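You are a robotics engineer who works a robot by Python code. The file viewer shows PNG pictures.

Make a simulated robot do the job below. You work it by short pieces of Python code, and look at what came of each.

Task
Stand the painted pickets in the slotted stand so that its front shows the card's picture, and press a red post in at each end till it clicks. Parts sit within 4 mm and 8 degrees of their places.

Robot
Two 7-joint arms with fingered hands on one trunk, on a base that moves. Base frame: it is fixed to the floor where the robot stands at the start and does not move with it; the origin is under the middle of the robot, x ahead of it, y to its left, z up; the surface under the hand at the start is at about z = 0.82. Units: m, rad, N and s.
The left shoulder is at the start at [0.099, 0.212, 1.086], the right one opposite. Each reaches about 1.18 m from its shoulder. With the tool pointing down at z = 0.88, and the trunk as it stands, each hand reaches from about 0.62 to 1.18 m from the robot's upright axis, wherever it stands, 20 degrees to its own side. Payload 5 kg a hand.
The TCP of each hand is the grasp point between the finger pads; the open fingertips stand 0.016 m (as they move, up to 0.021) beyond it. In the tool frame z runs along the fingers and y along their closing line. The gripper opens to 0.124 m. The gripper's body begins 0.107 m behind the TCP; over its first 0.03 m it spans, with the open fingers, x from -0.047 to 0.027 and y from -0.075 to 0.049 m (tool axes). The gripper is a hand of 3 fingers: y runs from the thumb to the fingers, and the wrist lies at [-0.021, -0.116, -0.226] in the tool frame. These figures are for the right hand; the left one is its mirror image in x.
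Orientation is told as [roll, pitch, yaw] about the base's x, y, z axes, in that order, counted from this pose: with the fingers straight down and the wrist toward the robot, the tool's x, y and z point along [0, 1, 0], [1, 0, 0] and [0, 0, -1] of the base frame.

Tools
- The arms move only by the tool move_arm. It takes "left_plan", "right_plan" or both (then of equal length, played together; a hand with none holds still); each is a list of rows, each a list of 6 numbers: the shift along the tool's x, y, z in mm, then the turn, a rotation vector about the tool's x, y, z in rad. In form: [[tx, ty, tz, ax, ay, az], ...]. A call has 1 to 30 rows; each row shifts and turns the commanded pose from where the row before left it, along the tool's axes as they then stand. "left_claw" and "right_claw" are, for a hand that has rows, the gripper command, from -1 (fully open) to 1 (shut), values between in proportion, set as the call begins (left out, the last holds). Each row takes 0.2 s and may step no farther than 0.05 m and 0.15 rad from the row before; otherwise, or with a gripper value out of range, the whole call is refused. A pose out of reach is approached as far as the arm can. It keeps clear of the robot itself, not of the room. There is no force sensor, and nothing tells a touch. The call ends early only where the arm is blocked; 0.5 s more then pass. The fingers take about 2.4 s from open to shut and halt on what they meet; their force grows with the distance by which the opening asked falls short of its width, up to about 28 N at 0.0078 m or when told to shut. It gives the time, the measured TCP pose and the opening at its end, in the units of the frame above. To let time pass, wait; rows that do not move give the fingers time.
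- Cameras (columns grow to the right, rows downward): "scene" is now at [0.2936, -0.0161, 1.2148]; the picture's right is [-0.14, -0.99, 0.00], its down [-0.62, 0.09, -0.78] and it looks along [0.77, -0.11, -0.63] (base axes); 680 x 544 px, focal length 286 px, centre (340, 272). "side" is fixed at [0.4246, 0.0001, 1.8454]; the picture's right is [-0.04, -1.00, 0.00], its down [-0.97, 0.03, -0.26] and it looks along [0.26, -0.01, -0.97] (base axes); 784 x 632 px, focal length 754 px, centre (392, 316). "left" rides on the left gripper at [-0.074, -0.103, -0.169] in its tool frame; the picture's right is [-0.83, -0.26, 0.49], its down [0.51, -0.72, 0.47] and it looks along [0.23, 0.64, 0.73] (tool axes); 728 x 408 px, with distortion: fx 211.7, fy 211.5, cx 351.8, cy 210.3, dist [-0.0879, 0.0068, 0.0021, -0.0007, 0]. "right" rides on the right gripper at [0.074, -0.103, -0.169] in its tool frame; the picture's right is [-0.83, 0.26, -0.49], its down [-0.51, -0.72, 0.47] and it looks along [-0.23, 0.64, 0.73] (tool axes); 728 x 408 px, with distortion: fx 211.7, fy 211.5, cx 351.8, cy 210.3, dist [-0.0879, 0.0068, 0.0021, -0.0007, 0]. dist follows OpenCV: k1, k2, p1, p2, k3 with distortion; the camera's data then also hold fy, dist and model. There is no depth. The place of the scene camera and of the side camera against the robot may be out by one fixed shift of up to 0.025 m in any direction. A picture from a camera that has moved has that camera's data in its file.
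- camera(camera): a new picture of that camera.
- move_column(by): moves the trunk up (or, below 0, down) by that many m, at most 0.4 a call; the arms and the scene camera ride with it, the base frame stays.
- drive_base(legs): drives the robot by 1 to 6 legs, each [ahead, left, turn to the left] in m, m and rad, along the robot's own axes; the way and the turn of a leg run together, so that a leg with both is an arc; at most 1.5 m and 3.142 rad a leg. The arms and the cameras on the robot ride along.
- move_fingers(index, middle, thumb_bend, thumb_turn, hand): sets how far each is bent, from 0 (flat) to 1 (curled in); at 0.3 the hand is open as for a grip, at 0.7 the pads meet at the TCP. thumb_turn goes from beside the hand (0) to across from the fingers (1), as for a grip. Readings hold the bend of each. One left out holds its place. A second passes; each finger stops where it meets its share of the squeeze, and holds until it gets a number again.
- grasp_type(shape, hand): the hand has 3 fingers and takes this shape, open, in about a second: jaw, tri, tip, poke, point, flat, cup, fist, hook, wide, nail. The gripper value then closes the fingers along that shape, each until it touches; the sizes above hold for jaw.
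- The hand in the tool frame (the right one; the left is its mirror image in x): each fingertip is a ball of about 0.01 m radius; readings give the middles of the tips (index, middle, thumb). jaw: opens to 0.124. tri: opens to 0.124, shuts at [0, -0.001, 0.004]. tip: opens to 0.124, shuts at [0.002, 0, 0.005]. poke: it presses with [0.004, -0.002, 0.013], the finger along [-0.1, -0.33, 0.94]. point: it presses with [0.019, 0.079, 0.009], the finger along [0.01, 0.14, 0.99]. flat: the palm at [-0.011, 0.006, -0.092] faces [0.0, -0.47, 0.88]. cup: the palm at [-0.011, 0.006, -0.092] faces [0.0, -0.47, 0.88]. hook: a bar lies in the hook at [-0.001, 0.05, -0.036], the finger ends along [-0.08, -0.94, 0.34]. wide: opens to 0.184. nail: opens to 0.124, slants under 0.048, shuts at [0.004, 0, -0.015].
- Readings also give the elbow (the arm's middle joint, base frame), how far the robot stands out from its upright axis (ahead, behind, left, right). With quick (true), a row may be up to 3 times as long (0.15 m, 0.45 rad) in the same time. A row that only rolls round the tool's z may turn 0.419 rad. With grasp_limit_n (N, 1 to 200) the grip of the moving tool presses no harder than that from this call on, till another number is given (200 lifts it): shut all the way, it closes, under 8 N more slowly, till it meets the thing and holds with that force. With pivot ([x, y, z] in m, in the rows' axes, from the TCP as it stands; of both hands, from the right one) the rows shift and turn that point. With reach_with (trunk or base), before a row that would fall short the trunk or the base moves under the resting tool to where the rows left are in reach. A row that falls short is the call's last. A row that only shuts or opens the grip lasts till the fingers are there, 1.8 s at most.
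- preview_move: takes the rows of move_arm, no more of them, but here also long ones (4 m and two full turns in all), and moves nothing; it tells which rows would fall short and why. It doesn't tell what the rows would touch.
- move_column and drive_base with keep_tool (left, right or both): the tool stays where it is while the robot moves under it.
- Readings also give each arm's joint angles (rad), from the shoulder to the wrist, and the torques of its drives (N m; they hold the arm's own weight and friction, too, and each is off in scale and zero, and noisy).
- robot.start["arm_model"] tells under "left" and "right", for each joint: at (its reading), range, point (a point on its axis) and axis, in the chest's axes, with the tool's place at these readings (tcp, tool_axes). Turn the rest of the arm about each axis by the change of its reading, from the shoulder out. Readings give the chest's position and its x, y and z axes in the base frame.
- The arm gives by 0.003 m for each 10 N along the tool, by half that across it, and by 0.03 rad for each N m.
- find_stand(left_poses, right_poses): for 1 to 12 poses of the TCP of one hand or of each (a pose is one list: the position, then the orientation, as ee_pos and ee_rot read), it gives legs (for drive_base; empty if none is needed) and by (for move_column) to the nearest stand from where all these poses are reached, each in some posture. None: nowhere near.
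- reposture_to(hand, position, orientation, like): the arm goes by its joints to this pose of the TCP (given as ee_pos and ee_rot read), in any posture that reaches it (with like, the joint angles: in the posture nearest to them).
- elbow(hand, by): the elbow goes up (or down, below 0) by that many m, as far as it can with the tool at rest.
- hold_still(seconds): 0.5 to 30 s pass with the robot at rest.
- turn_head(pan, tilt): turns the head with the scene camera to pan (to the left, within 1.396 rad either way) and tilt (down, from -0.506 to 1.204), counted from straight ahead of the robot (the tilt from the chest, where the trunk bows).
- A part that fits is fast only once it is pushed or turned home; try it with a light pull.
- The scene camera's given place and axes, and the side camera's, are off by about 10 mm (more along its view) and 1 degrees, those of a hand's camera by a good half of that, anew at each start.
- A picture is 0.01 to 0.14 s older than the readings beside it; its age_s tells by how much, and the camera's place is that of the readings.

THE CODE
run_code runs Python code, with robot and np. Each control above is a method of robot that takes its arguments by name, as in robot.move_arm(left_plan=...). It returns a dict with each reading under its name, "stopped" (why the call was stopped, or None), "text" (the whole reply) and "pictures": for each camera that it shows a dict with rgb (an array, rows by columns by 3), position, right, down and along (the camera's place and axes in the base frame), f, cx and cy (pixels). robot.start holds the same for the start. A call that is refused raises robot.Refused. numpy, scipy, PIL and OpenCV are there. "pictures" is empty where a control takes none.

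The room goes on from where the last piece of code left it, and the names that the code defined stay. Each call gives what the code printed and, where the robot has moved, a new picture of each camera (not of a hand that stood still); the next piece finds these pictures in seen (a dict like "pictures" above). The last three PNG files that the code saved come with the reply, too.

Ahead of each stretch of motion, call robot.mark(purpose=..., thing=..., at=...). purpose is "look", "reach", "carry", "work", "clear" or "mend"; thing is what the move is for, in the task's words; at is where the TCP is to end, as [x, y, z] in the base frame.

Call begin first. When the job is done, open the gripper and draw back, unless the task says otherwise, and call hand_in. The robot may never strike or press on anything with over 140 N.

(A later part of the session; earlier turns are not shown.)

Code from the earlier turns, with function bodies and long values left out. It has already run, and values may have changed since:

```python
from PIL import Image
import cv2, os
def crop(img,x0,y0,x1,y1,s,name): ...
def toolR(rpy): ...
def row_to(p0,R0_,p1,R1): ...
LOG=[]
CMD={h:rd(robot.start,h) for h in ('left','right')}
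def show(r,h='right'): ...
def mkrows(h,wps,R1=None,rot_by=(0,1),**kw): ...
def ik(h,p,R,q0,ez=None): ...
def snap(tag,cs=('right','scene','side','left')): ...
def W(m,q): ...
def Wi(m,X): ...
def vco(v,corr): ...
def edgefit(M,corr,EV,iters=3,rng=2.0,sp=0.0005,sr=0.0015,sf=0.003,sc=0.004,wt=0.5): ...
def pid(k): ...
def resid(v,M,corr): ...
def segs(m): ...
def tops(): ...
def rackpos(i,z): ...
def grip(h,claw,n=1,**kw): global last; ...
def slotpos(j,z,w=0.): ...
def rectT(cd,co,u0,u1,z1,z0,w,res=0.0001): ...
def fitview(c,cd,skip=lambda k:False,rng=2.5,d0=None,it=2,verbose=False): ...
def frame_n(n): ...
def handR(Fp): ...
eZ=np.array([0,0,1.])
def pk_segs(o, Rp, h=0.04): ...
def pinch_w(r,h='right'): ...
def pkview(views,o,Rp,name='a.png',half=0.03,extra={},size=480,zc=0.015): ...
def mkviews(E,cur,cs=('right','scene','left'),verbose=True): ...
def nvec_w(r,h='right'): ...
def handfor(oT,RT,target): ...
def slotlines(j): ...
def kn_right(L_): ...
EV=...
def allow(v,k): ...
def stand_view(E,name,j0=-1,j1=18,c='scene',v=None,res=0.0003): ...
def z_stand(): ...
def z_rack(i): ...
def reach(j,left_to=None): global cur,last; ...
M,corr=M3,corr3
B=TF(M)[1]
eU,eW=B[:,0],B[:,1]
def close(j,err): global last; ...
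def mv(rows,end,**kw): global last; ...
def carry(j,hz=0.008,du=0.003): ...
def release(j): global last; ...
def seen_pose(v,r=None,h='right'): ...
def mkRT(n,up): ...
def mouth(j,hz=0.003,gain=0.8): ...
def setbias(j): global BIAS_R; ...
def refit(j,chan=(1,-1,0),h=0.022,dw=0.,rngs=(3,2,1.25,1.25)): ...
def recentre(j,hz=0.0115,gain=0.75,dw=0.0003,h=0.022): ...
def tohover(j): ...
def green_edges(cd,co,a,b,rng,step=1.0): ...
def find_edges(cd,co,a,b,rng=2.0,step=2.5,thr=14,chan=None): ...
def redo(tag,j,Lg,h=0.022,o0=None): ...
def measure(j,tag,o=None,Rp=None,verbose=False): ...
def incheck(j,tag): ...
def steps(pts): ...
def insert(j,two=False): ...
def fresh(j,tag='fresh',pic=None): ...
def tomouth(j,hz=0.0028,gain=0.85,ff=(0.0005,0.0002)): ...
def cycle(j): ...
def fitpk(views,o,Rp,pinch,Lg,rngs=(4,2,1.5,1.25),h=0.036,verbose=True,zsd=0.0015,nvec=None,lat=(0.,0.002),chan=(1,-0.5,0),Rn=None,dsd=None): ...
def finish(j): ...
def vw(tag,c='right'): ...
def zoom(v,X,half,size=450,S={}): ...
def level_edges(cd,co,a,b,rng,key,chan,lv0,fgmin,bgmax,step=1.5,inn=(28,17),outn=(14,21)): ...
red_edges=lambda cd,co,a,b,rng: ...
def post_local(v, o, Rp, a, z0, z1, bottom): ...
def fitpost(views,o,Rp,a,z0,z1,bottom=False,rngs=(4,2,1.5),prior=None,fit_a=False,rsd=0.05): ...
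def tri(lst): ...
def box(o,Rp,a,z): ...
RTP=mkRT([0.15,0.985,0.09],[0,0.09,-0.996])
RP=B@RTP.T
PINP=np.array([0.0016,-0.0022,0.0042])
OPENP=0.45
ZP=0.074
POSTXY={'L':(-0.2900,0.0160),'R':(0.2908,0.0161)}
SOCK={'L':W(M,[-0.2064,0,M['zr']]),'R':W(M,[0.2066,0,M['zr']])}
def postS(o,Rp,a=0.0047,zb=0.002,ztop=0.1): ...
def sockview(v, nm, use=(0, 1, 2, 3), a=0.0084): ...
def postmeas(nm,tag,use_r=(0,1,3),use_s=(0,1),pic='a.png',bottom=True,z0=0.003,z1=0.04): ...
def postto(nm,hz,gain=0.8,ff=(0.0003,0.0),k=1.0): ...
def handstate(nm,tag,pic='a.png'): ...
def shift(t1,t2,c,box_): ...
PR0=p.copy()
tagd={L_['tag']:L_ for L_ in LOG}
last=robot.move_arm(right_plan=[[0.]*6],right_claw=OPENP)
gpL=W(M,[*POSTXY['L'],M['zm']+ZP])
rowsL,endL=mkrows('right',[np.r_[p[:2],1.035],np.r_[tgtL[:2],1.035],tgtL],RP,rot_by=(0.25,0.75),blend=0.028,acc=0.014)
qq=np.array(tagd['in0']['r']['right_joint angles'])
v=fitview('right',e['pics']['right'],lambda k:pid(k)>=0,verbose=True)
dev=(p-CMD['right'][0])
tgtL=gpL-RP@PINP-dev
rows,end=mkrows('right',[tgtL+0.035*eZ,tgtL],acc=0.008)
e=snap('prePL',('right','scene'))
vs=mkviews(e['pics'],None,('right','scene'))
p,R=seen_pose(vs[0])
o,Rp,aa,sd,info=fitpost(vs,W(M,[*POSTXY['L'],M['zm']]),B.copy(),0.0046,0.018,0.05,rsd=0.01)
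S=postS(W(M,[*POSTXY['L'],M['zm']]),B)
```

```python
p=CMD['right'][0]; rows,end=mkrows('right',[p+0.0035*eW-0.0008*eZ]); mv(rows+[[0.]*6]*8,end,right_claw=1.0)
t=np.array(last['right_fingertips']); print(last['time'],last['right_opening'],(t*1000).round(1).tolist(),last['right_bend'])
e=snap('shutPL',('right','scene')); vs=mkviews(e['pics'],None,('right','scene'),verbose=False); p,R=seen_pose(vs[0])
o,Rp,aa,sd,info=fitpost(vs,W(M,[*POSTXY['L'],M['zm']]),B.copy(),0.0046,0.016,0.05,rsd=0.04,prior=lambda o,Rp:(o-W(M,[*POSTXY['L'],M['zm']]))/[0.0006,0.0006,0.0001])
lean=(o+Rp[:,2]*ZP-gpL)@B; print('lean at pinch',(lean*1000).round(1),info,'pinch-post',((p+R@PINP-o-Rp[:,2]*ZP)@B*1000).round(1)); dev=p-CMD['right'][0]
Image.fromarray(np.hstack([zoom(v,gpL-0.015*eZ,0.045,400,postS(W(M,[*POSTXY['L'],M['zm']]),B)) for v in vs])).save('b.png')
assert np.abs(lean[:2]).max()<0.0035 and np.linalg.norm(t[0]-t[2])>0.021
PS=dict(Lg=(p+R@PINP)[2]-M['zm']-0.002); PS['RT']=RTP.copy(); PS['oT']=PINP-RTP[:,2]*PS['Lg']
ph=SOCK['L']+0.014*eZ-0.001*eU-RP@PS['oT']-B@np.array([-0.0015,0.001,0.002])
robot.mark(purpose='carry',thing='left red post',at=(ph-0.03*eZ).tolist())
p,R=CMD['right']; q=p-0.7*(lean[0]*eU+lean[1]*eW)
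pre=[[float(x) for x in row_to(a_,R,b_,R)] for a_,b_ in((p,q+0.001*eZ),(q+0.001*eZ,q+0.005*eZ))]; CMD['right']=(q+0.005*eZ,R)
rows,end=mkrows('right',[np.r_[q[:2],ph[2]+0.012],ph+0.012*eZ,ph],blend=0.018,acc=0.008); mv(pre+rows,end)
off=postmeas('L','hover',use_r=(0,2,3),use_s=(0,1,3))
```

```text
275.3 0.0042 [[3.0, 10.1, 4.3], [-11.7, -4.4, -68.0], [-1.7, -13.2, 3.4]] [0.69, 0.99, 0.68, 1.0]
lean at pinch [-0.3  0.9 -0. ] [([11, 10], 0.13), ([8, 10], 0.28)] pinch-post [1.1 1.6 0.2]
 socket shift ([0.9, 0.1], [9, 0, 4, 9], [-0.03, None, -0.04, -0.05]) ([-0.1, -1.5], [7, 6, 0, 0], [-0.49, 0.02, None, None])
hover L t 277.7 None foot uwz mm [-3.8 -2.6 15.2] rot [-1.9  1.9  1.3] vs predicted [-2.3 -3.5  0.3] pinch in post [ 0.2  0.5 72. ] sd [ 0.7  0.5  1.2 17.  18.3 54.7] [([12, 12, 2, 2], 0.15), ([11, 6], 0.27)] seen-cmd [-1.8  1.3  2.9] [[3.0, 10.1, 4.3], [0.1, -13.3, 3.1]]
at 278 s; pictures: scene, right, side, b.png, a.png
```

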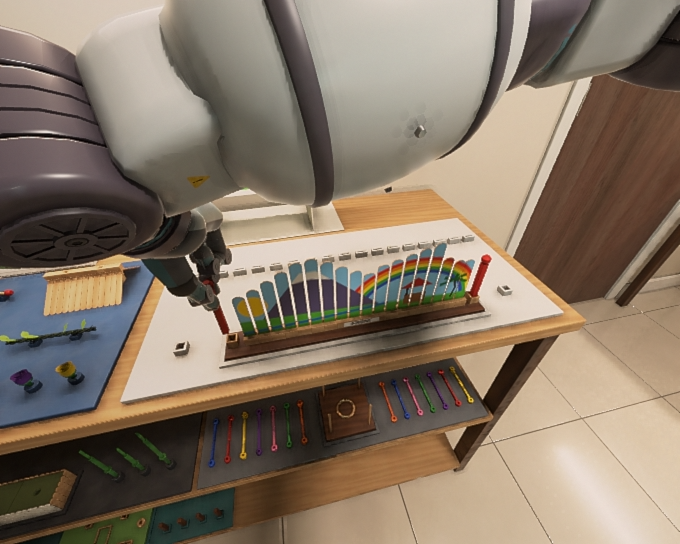

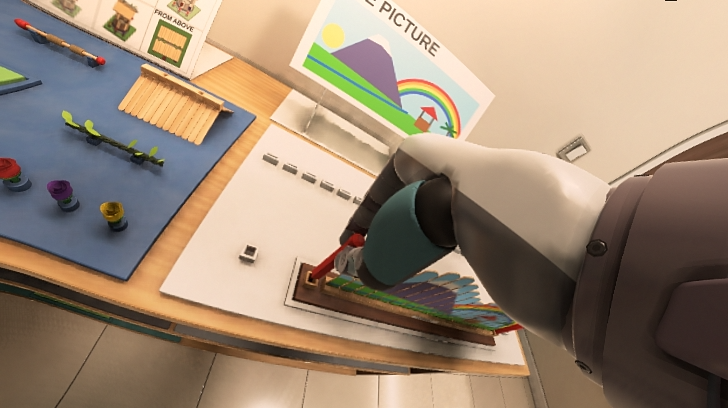

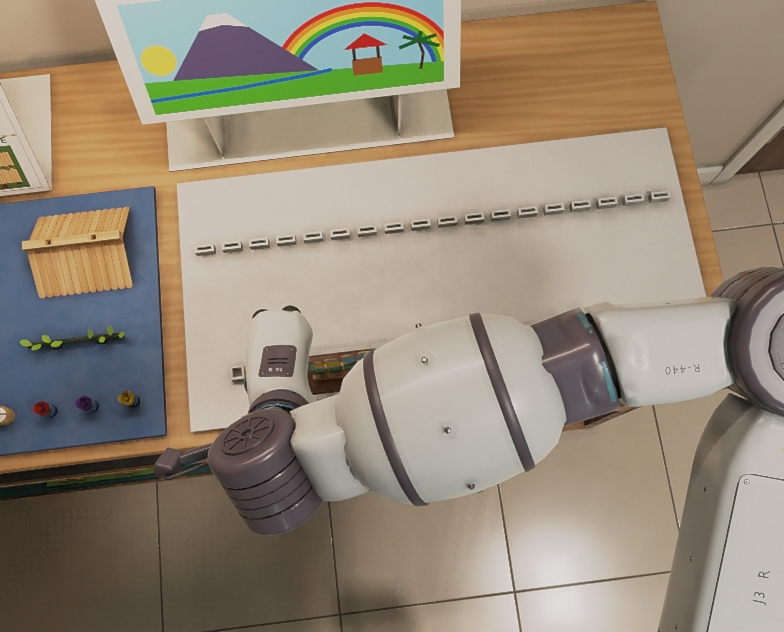

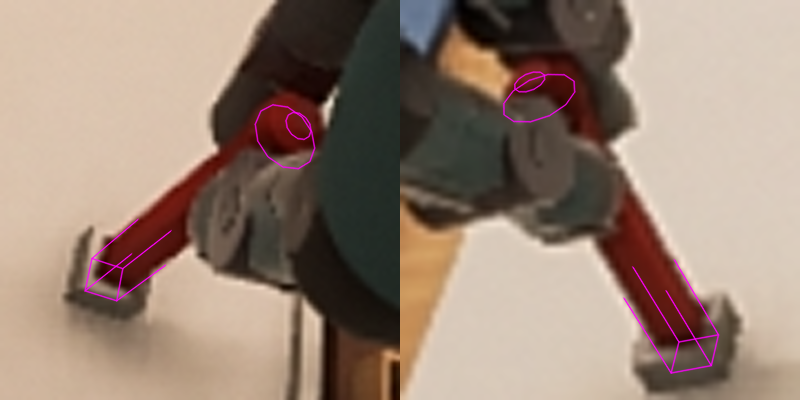

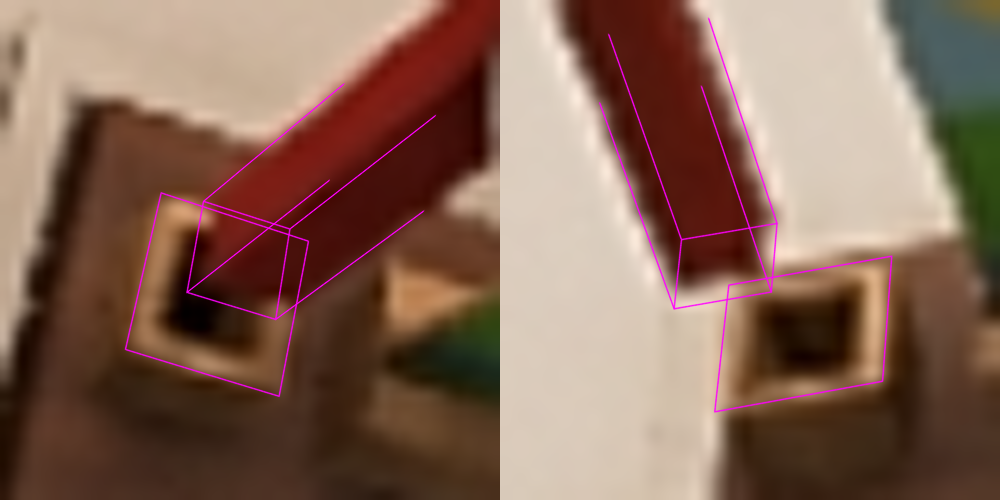

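```python
PS['o']=PS['o']+0.0006*eW+0.0012*eZ; PS['oT']=PS['R'].T@(PS['o']-PS['p']); PS['Lg']-=0.0012
red_edges=lambda cd,co,a,b,rng: level_edges(cd,co,a,b,rng,'_r',(1,-1.5,0),24,34,20,inn=(24,14),outn=(16,24))
sock0=sockview
def sockview(v,nm,use=(0,1,2,3),a=0.0084): return sock0(v,nm,use,a) if v['c']=='right' else '-'
postto('L',0.0045,ff=(0.0003,0.0)); off=postmeas('L','mouth',use_r=(0,3))
```

```text
socket shift ([1.3, -0.7], [8, 0, 0, 10], [0.04, None, None, -0.07]) -
mouth L t 278.9 None foot uwz mm [ 0.6 -1.3  4.5] rot [-1.   0.2  2.3] vs predicted [-0.1 -1.1 -0.3] pinch in post [ 0.3  0.4 71.1] sd [ 0.6  0.4  1.  15.4 17.4 52.9] [([12, 12, 2, 2], 0.15), ([12, 7, 2, 2], 0.25)] seen-cmd [-1.6  1.2  3.3] [[3.0, 10.1, 4.3], [0.1, -13.3, 3.1]]
at 279 s; pictures: scene, right, side, a.png
```

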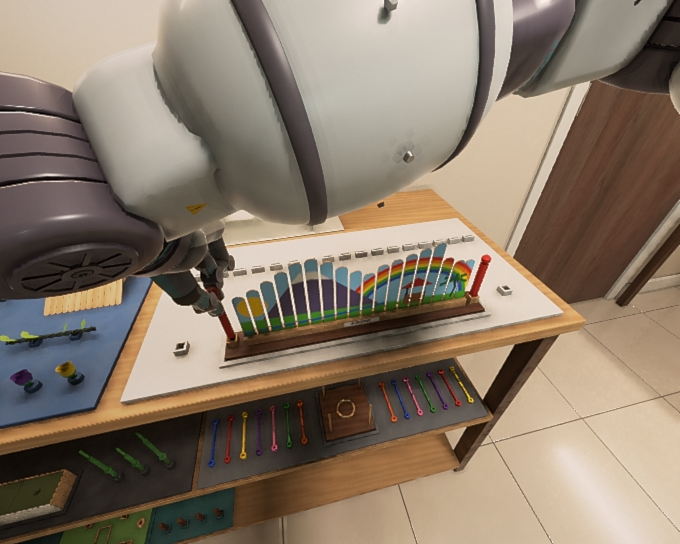

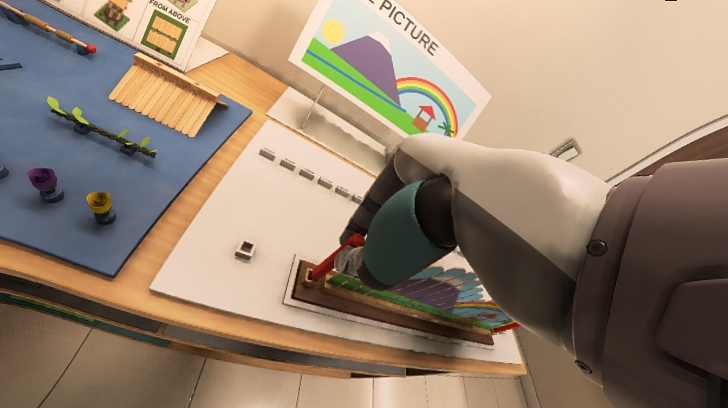

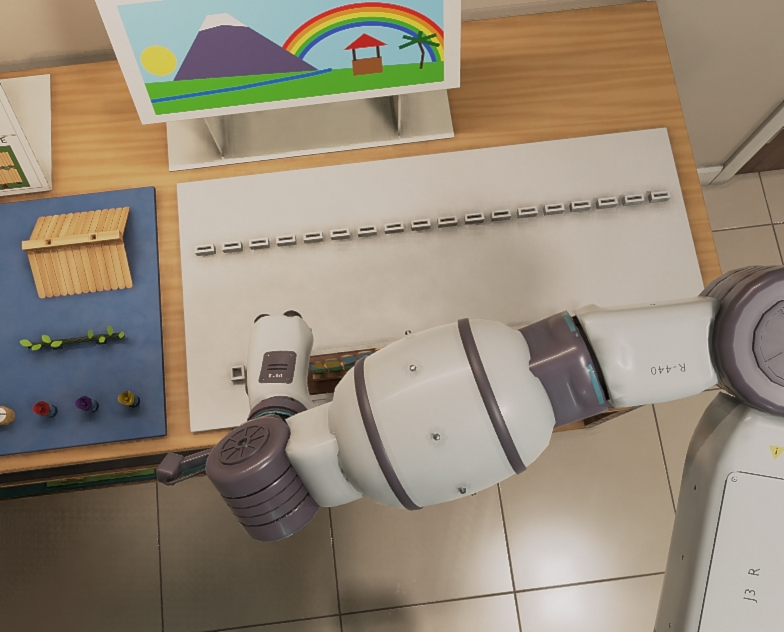

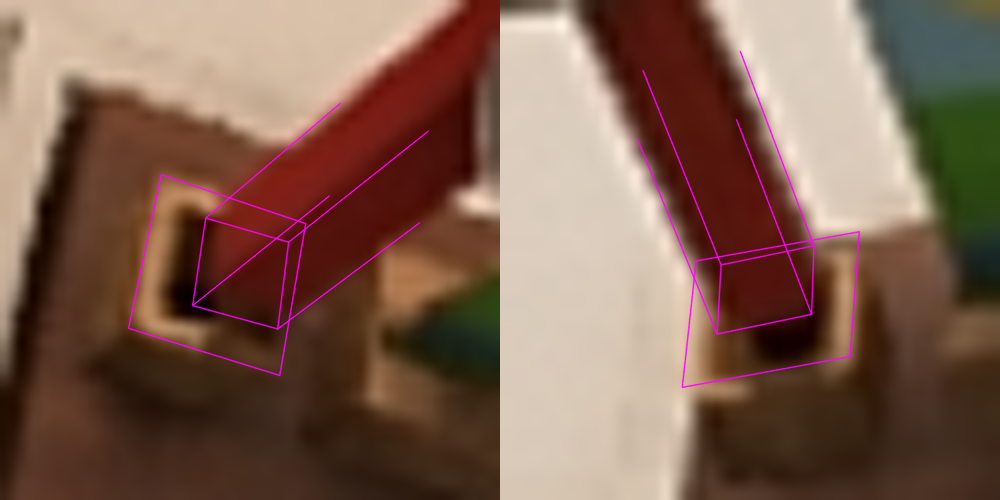

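```python
p=CMD['right'][0]; q=p-0.0003*eU+0.0008*eW-0.0045*eZ; QL=q.copy()
steps([q+0.0035*eZ,q,q-0.003*eZ,q-0.006*eZ]); f=handstate('L','part')
if f[2]<-0.0045:
    robot.mark(purpose='work',thing='left red post',at=(q-0.019*eZ).tolist())
    steps([q-z*eZ for z in(0.009,0.012,0.015,0.0175,0.020,0.022,0.0235,0.025,0.025)]); f=handstate('L','press',pic='b.png')
```

```text
part L t 280.1 None foot if no slip [-0.2 -0.6 -7.2] seen-cmd [-2.   1.2  2. ] tips [[3.0, 10.1, 4.3], [0.1, -13.3, 3.1]] torques [34.46, -0.09, 18.01, -5.4, -1.38, 0.67, -0.11]
press L t 281.9 None foot if no slip [ -0.8  -1.2 -17.7] seen-cmd [-2.5  0.2 10.6] tips [[3.0, 10.1, 4.3], [0.1, -13.3, 3.1]] torques [25.18, -3.06, 9.78, -2.0, 0.8, -0.48, -0.29]
at 282 s; pictures: scene, right, side, a.png, b.png
```

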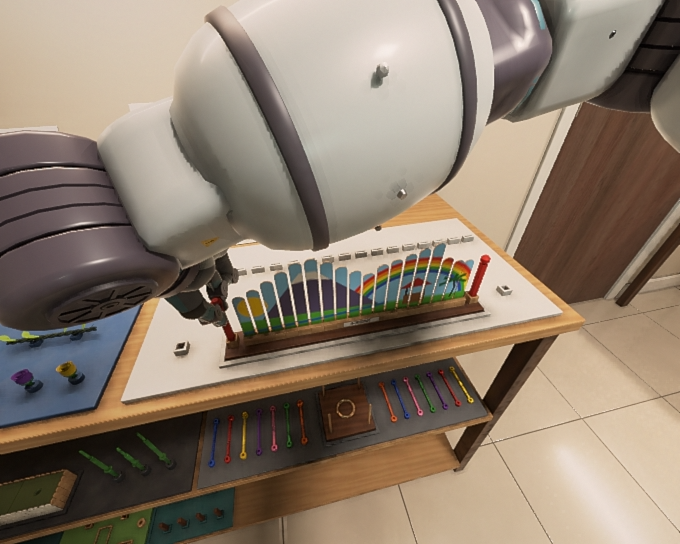

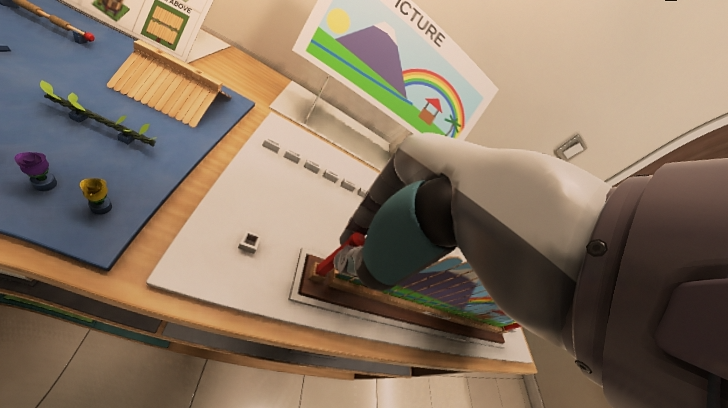

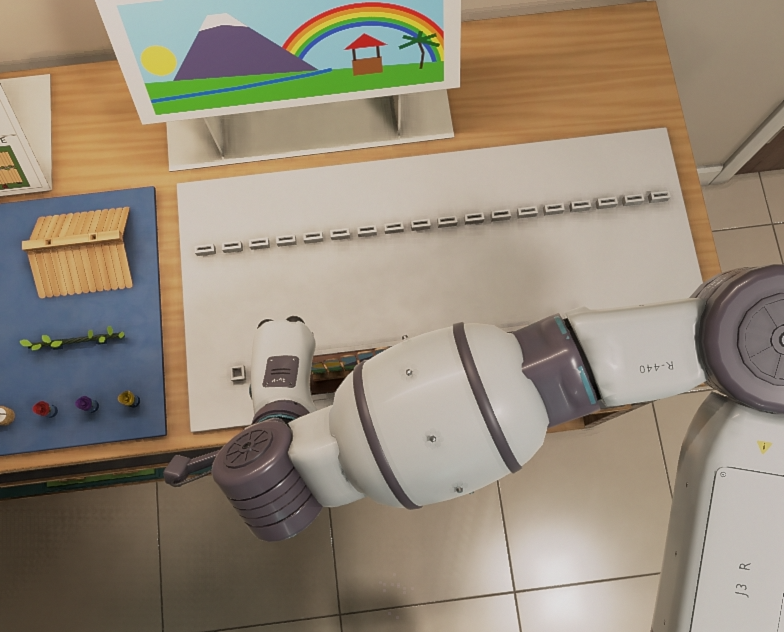

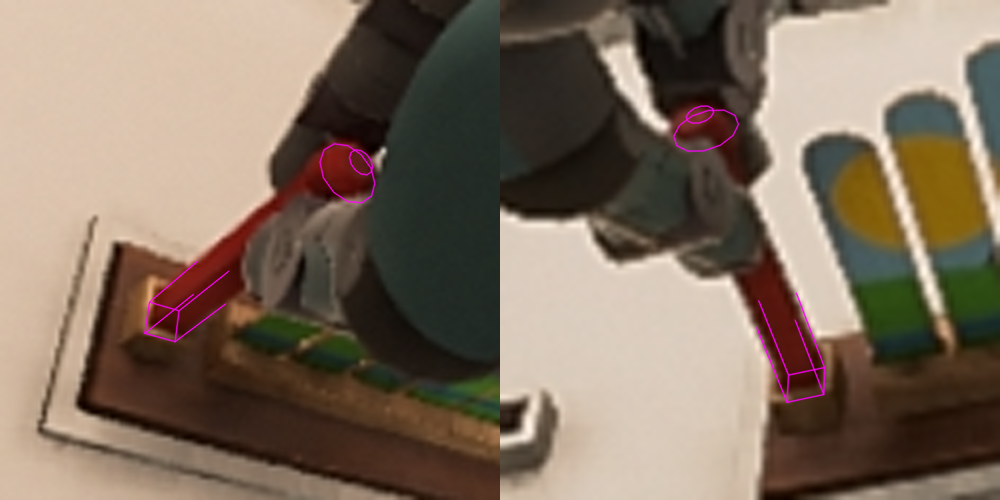

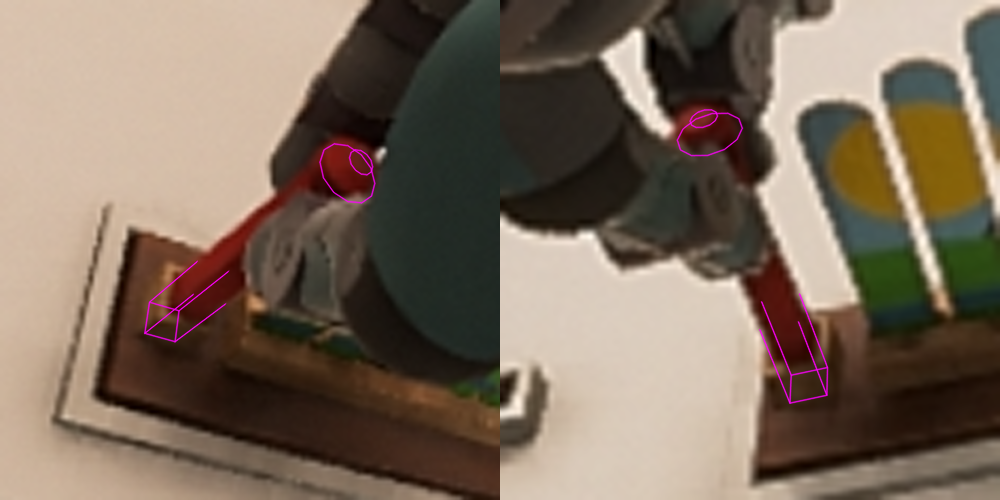

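```python
steps([q-z*eZ+0.0004*eW for z in(0.021,0.0175,0.015,0.013,0.0115)]); f=handstate('L','pull',pic=None)
tagd={L_['tag']:L_ for L_ in LOG}
print('socket in hand view',shift('pressL','pullL','right',(298,262,320,290)),'holder',shift('pressL','pullL','right',(234,228,264,256)))
print('stand left end in scene',shift('pressL','pullL','scene',(224,338,246,358)),'right end',shift('pressL','pullL','scene',(462,296,484,311)),'holder',shift('pressL','pullL','scene',(171,339,192,359)))
Image.fromarray(np.hstack([cv2.resize(tagd[t_]['pics']['scene']['rgb'][290:375,190:270],None,fx=7,fy=7,interpolation=cv2.INTER_CUBIC) for t_ in('pressL','pullL')])).save('a.png')
Image.fromarray(np.hstack([cv2.resize(tagd[t_]['pics']['right']['rgb'][230:320,280:375],None,fx=6,fy=6,interpolation=cv2.INTER_CUBIC) for t_ in('pressL','pullL')])).save('b.png')
```

```text
pull L t 283.2 None foot if no slip [  0.5  -1.6 -13.1] seen-cmd [-1.6  0.   1.6] tips [[3.0, 10.1, 4.3], [0.7, -13.1, 2.1]] torques [35.2, -0.5, 19.32, -5.71, -1.58, 0.36, -0.08]
socket in hand view (np.float64(-1.75), np.float64(0.0), 0.98) holder (np.float64(-1.5), np.float64(0.625), 0.99)
stand left end in scene (np.float64(-0.625), np.float64(-0.875), 0.98) right end (np.float64(0.625), np.float64(0.0), 0.99) holder (np.float64(-0.25), np.float64(0.125), 0.99)
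at 283 s; pictures: scene, right, side, a.png, b.png
```

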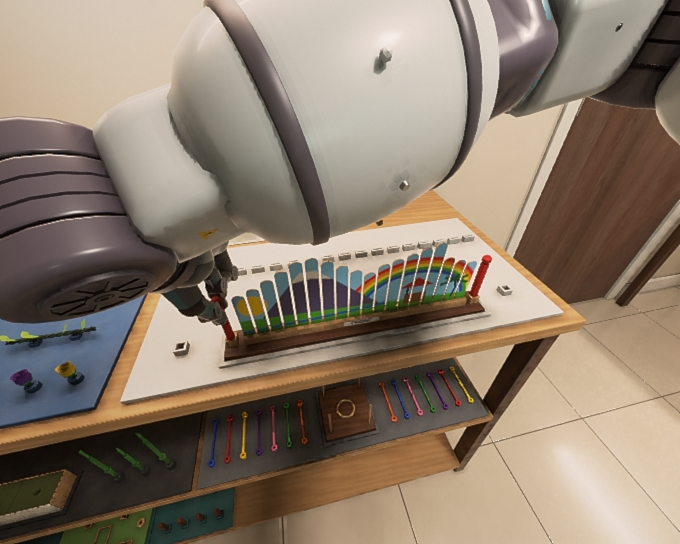

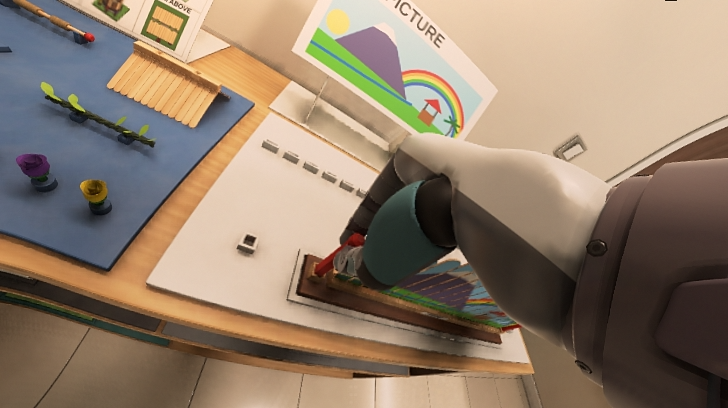

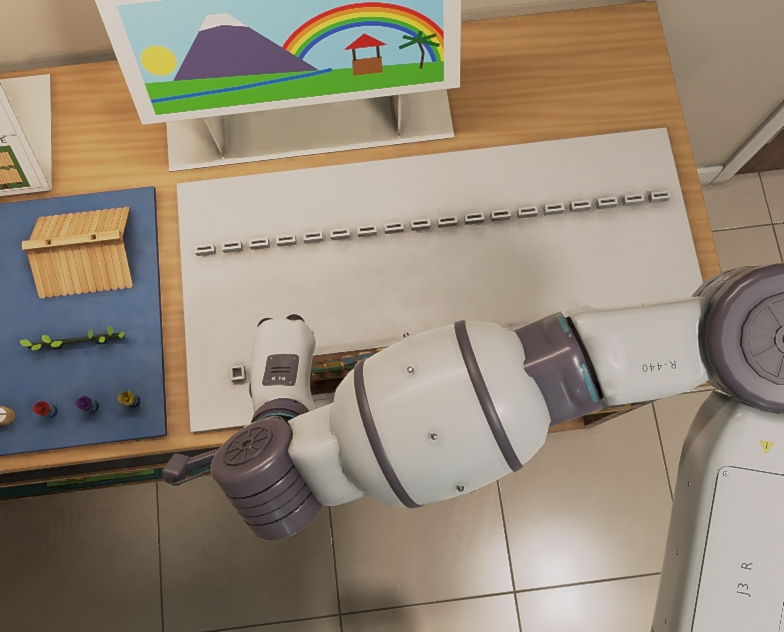

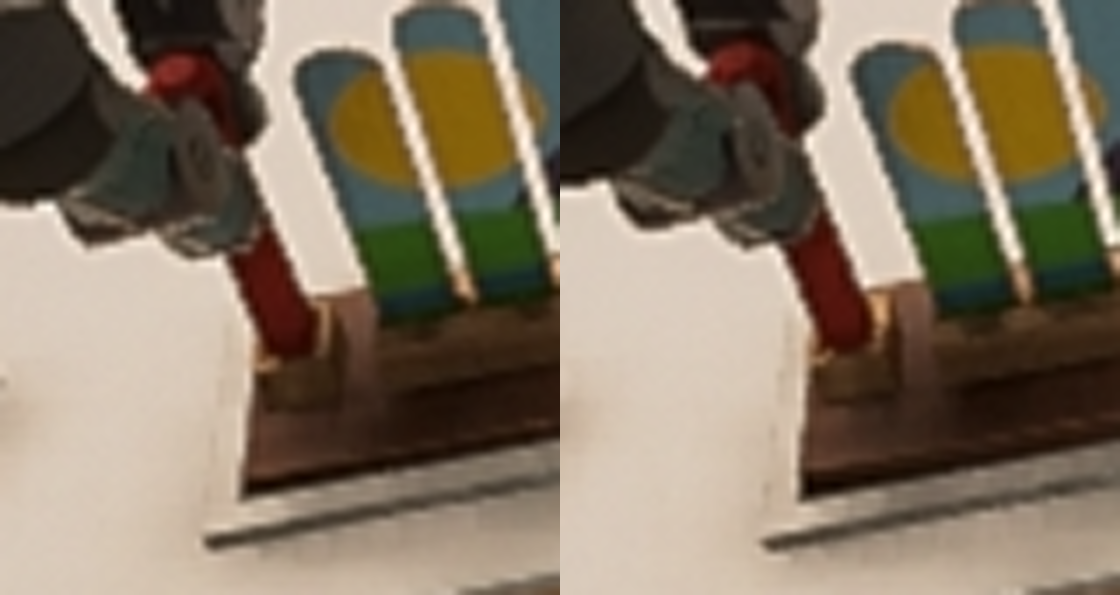

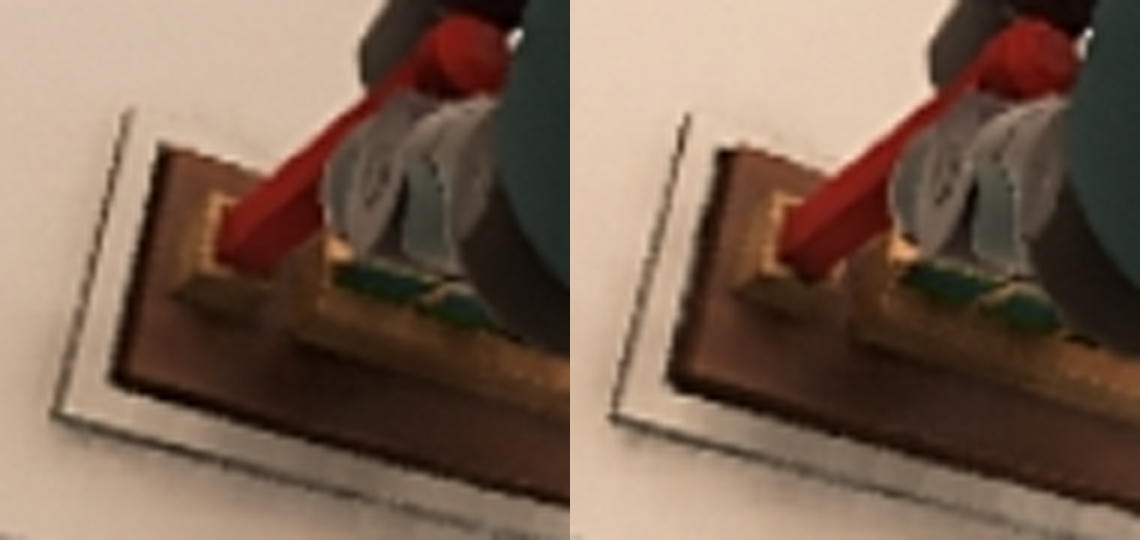

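```python
steps([q-z*eZ+0.0006*eW-0.0004*eU for z in(0.0135,0.0155,0.0168)])
robot.mark(purpose='clear',thing='left red post',at=[0.70,-0.30,1.12])
last=robot.move_arm(right_plan=[[0.]*6],right_claw=OPENP); print(last['time'],last['right_opening'])
p=CMD['right'][0]
rows,end=mkrows('right',[np.r_[p[:2],1.07],np.array([0.70,-0.30,1.12])],toolR([0,0,0]),rot_by=(0.3,1),blend=0.04,acc=0.014); mv(rows,end)
show(last); print(last['right_elbow'])
e=snap('final',('right','scene','side')); E=e['pics']
vS=fitview('scene',E['scene'],lambda k:pid(k)>=0,verbose=True); vR=fitview('right',E['right'],lambda k:pid(k)>=0,verbose=True); vD=dict(c='side',cd=E['side'],d=EV[0]['d'])
stand_view(E,'a.png',-2,19,v=vS,res=0.00031)
crop(E['side']['rgb'],270,295,650,415,4,'b.png')
```

```text
285.6 0.0384
t 289.3 stop None right [ 0.6987 -0.2984  1.1213] [-0.003 -0.007 -0.001] open 0.0385 bend [0.58, 0.93, 0.57, 1.0]
  cmd-meas mm [ 1.3 -1.6 -1.3] tips [[0.0017, 0.0269, 0.0051], [-0.0122, -0.0038, -0.0572], [-0.0002, -0.0279, 0.0025]] q [2.606, 1.136, -1.454, 1.998, -1.714, 1.515, -2.281] chest [0.0825, -0.0002, 1.0966]
[0.3118, -0.6309, 1.1803]
scene 309 0.13 [ 0.   0.1 -0.2  0.2  0.1  0.3]
right 390 0.12 [-0.5 -0.7  0.8  3.   0.2 -0.1]
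at 289 s; pictures: scene, right, side, a.png, b.png
```

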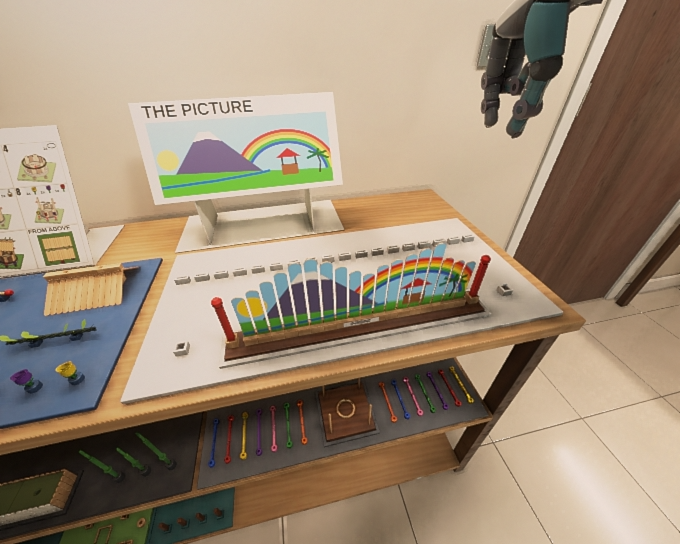

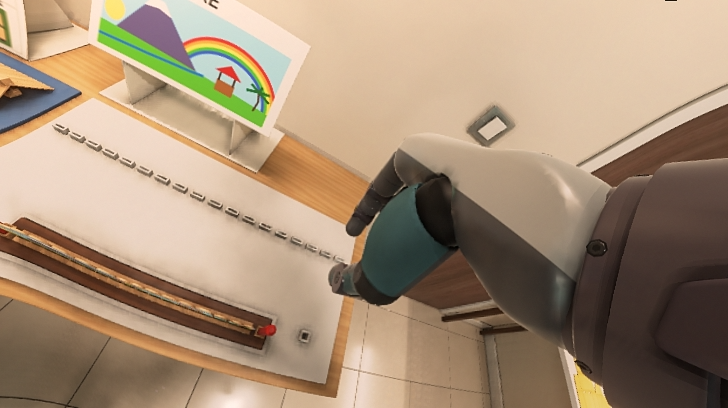

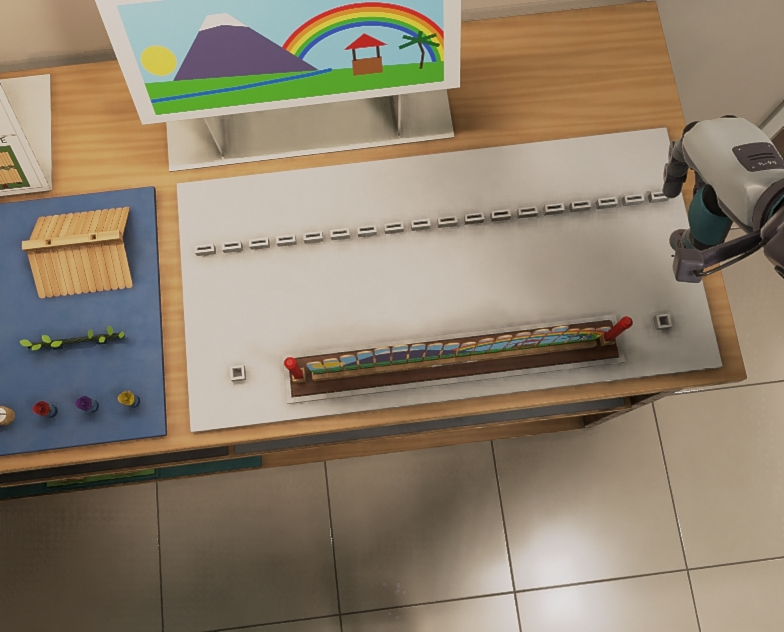

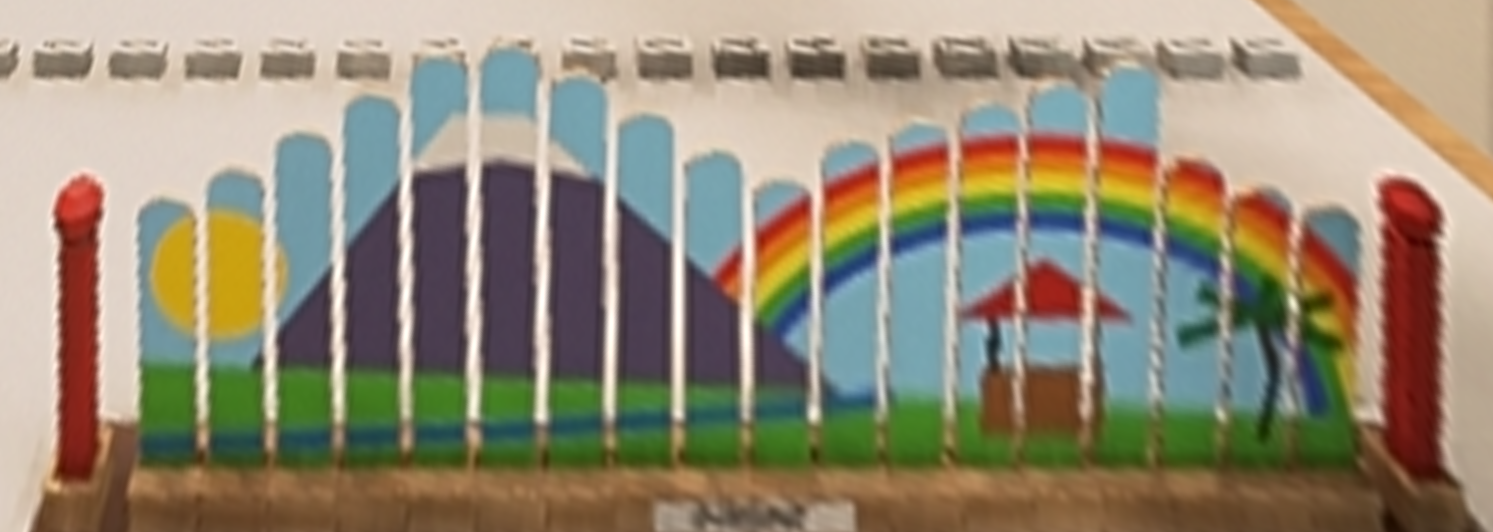

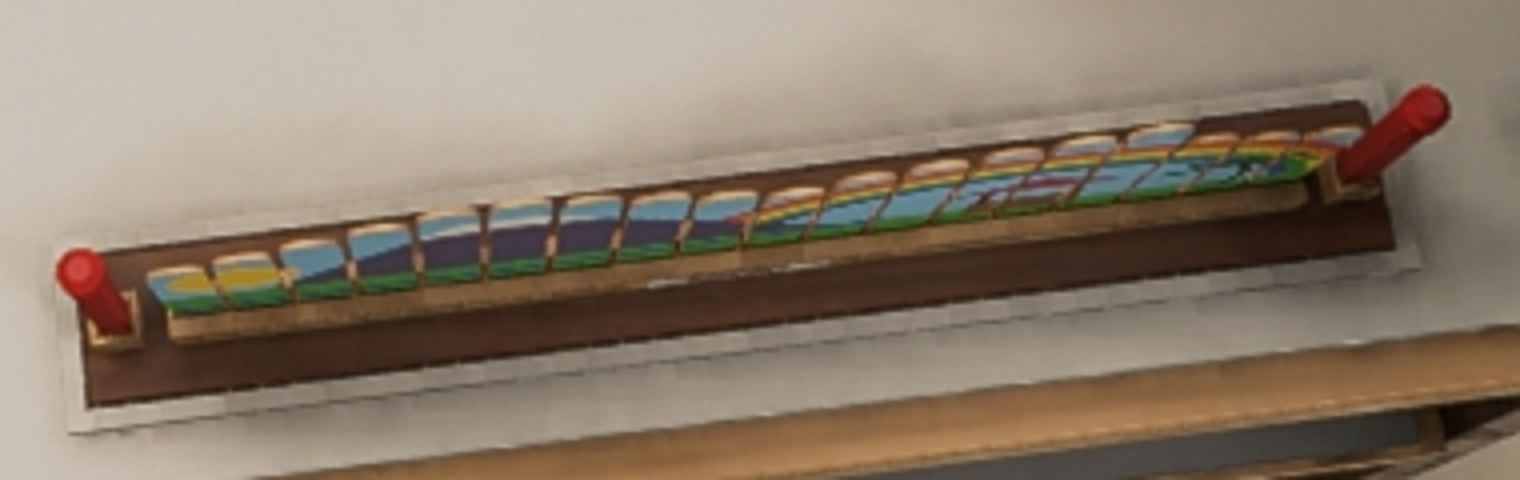

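Request:
hand_in()

```text
Handed in.
```

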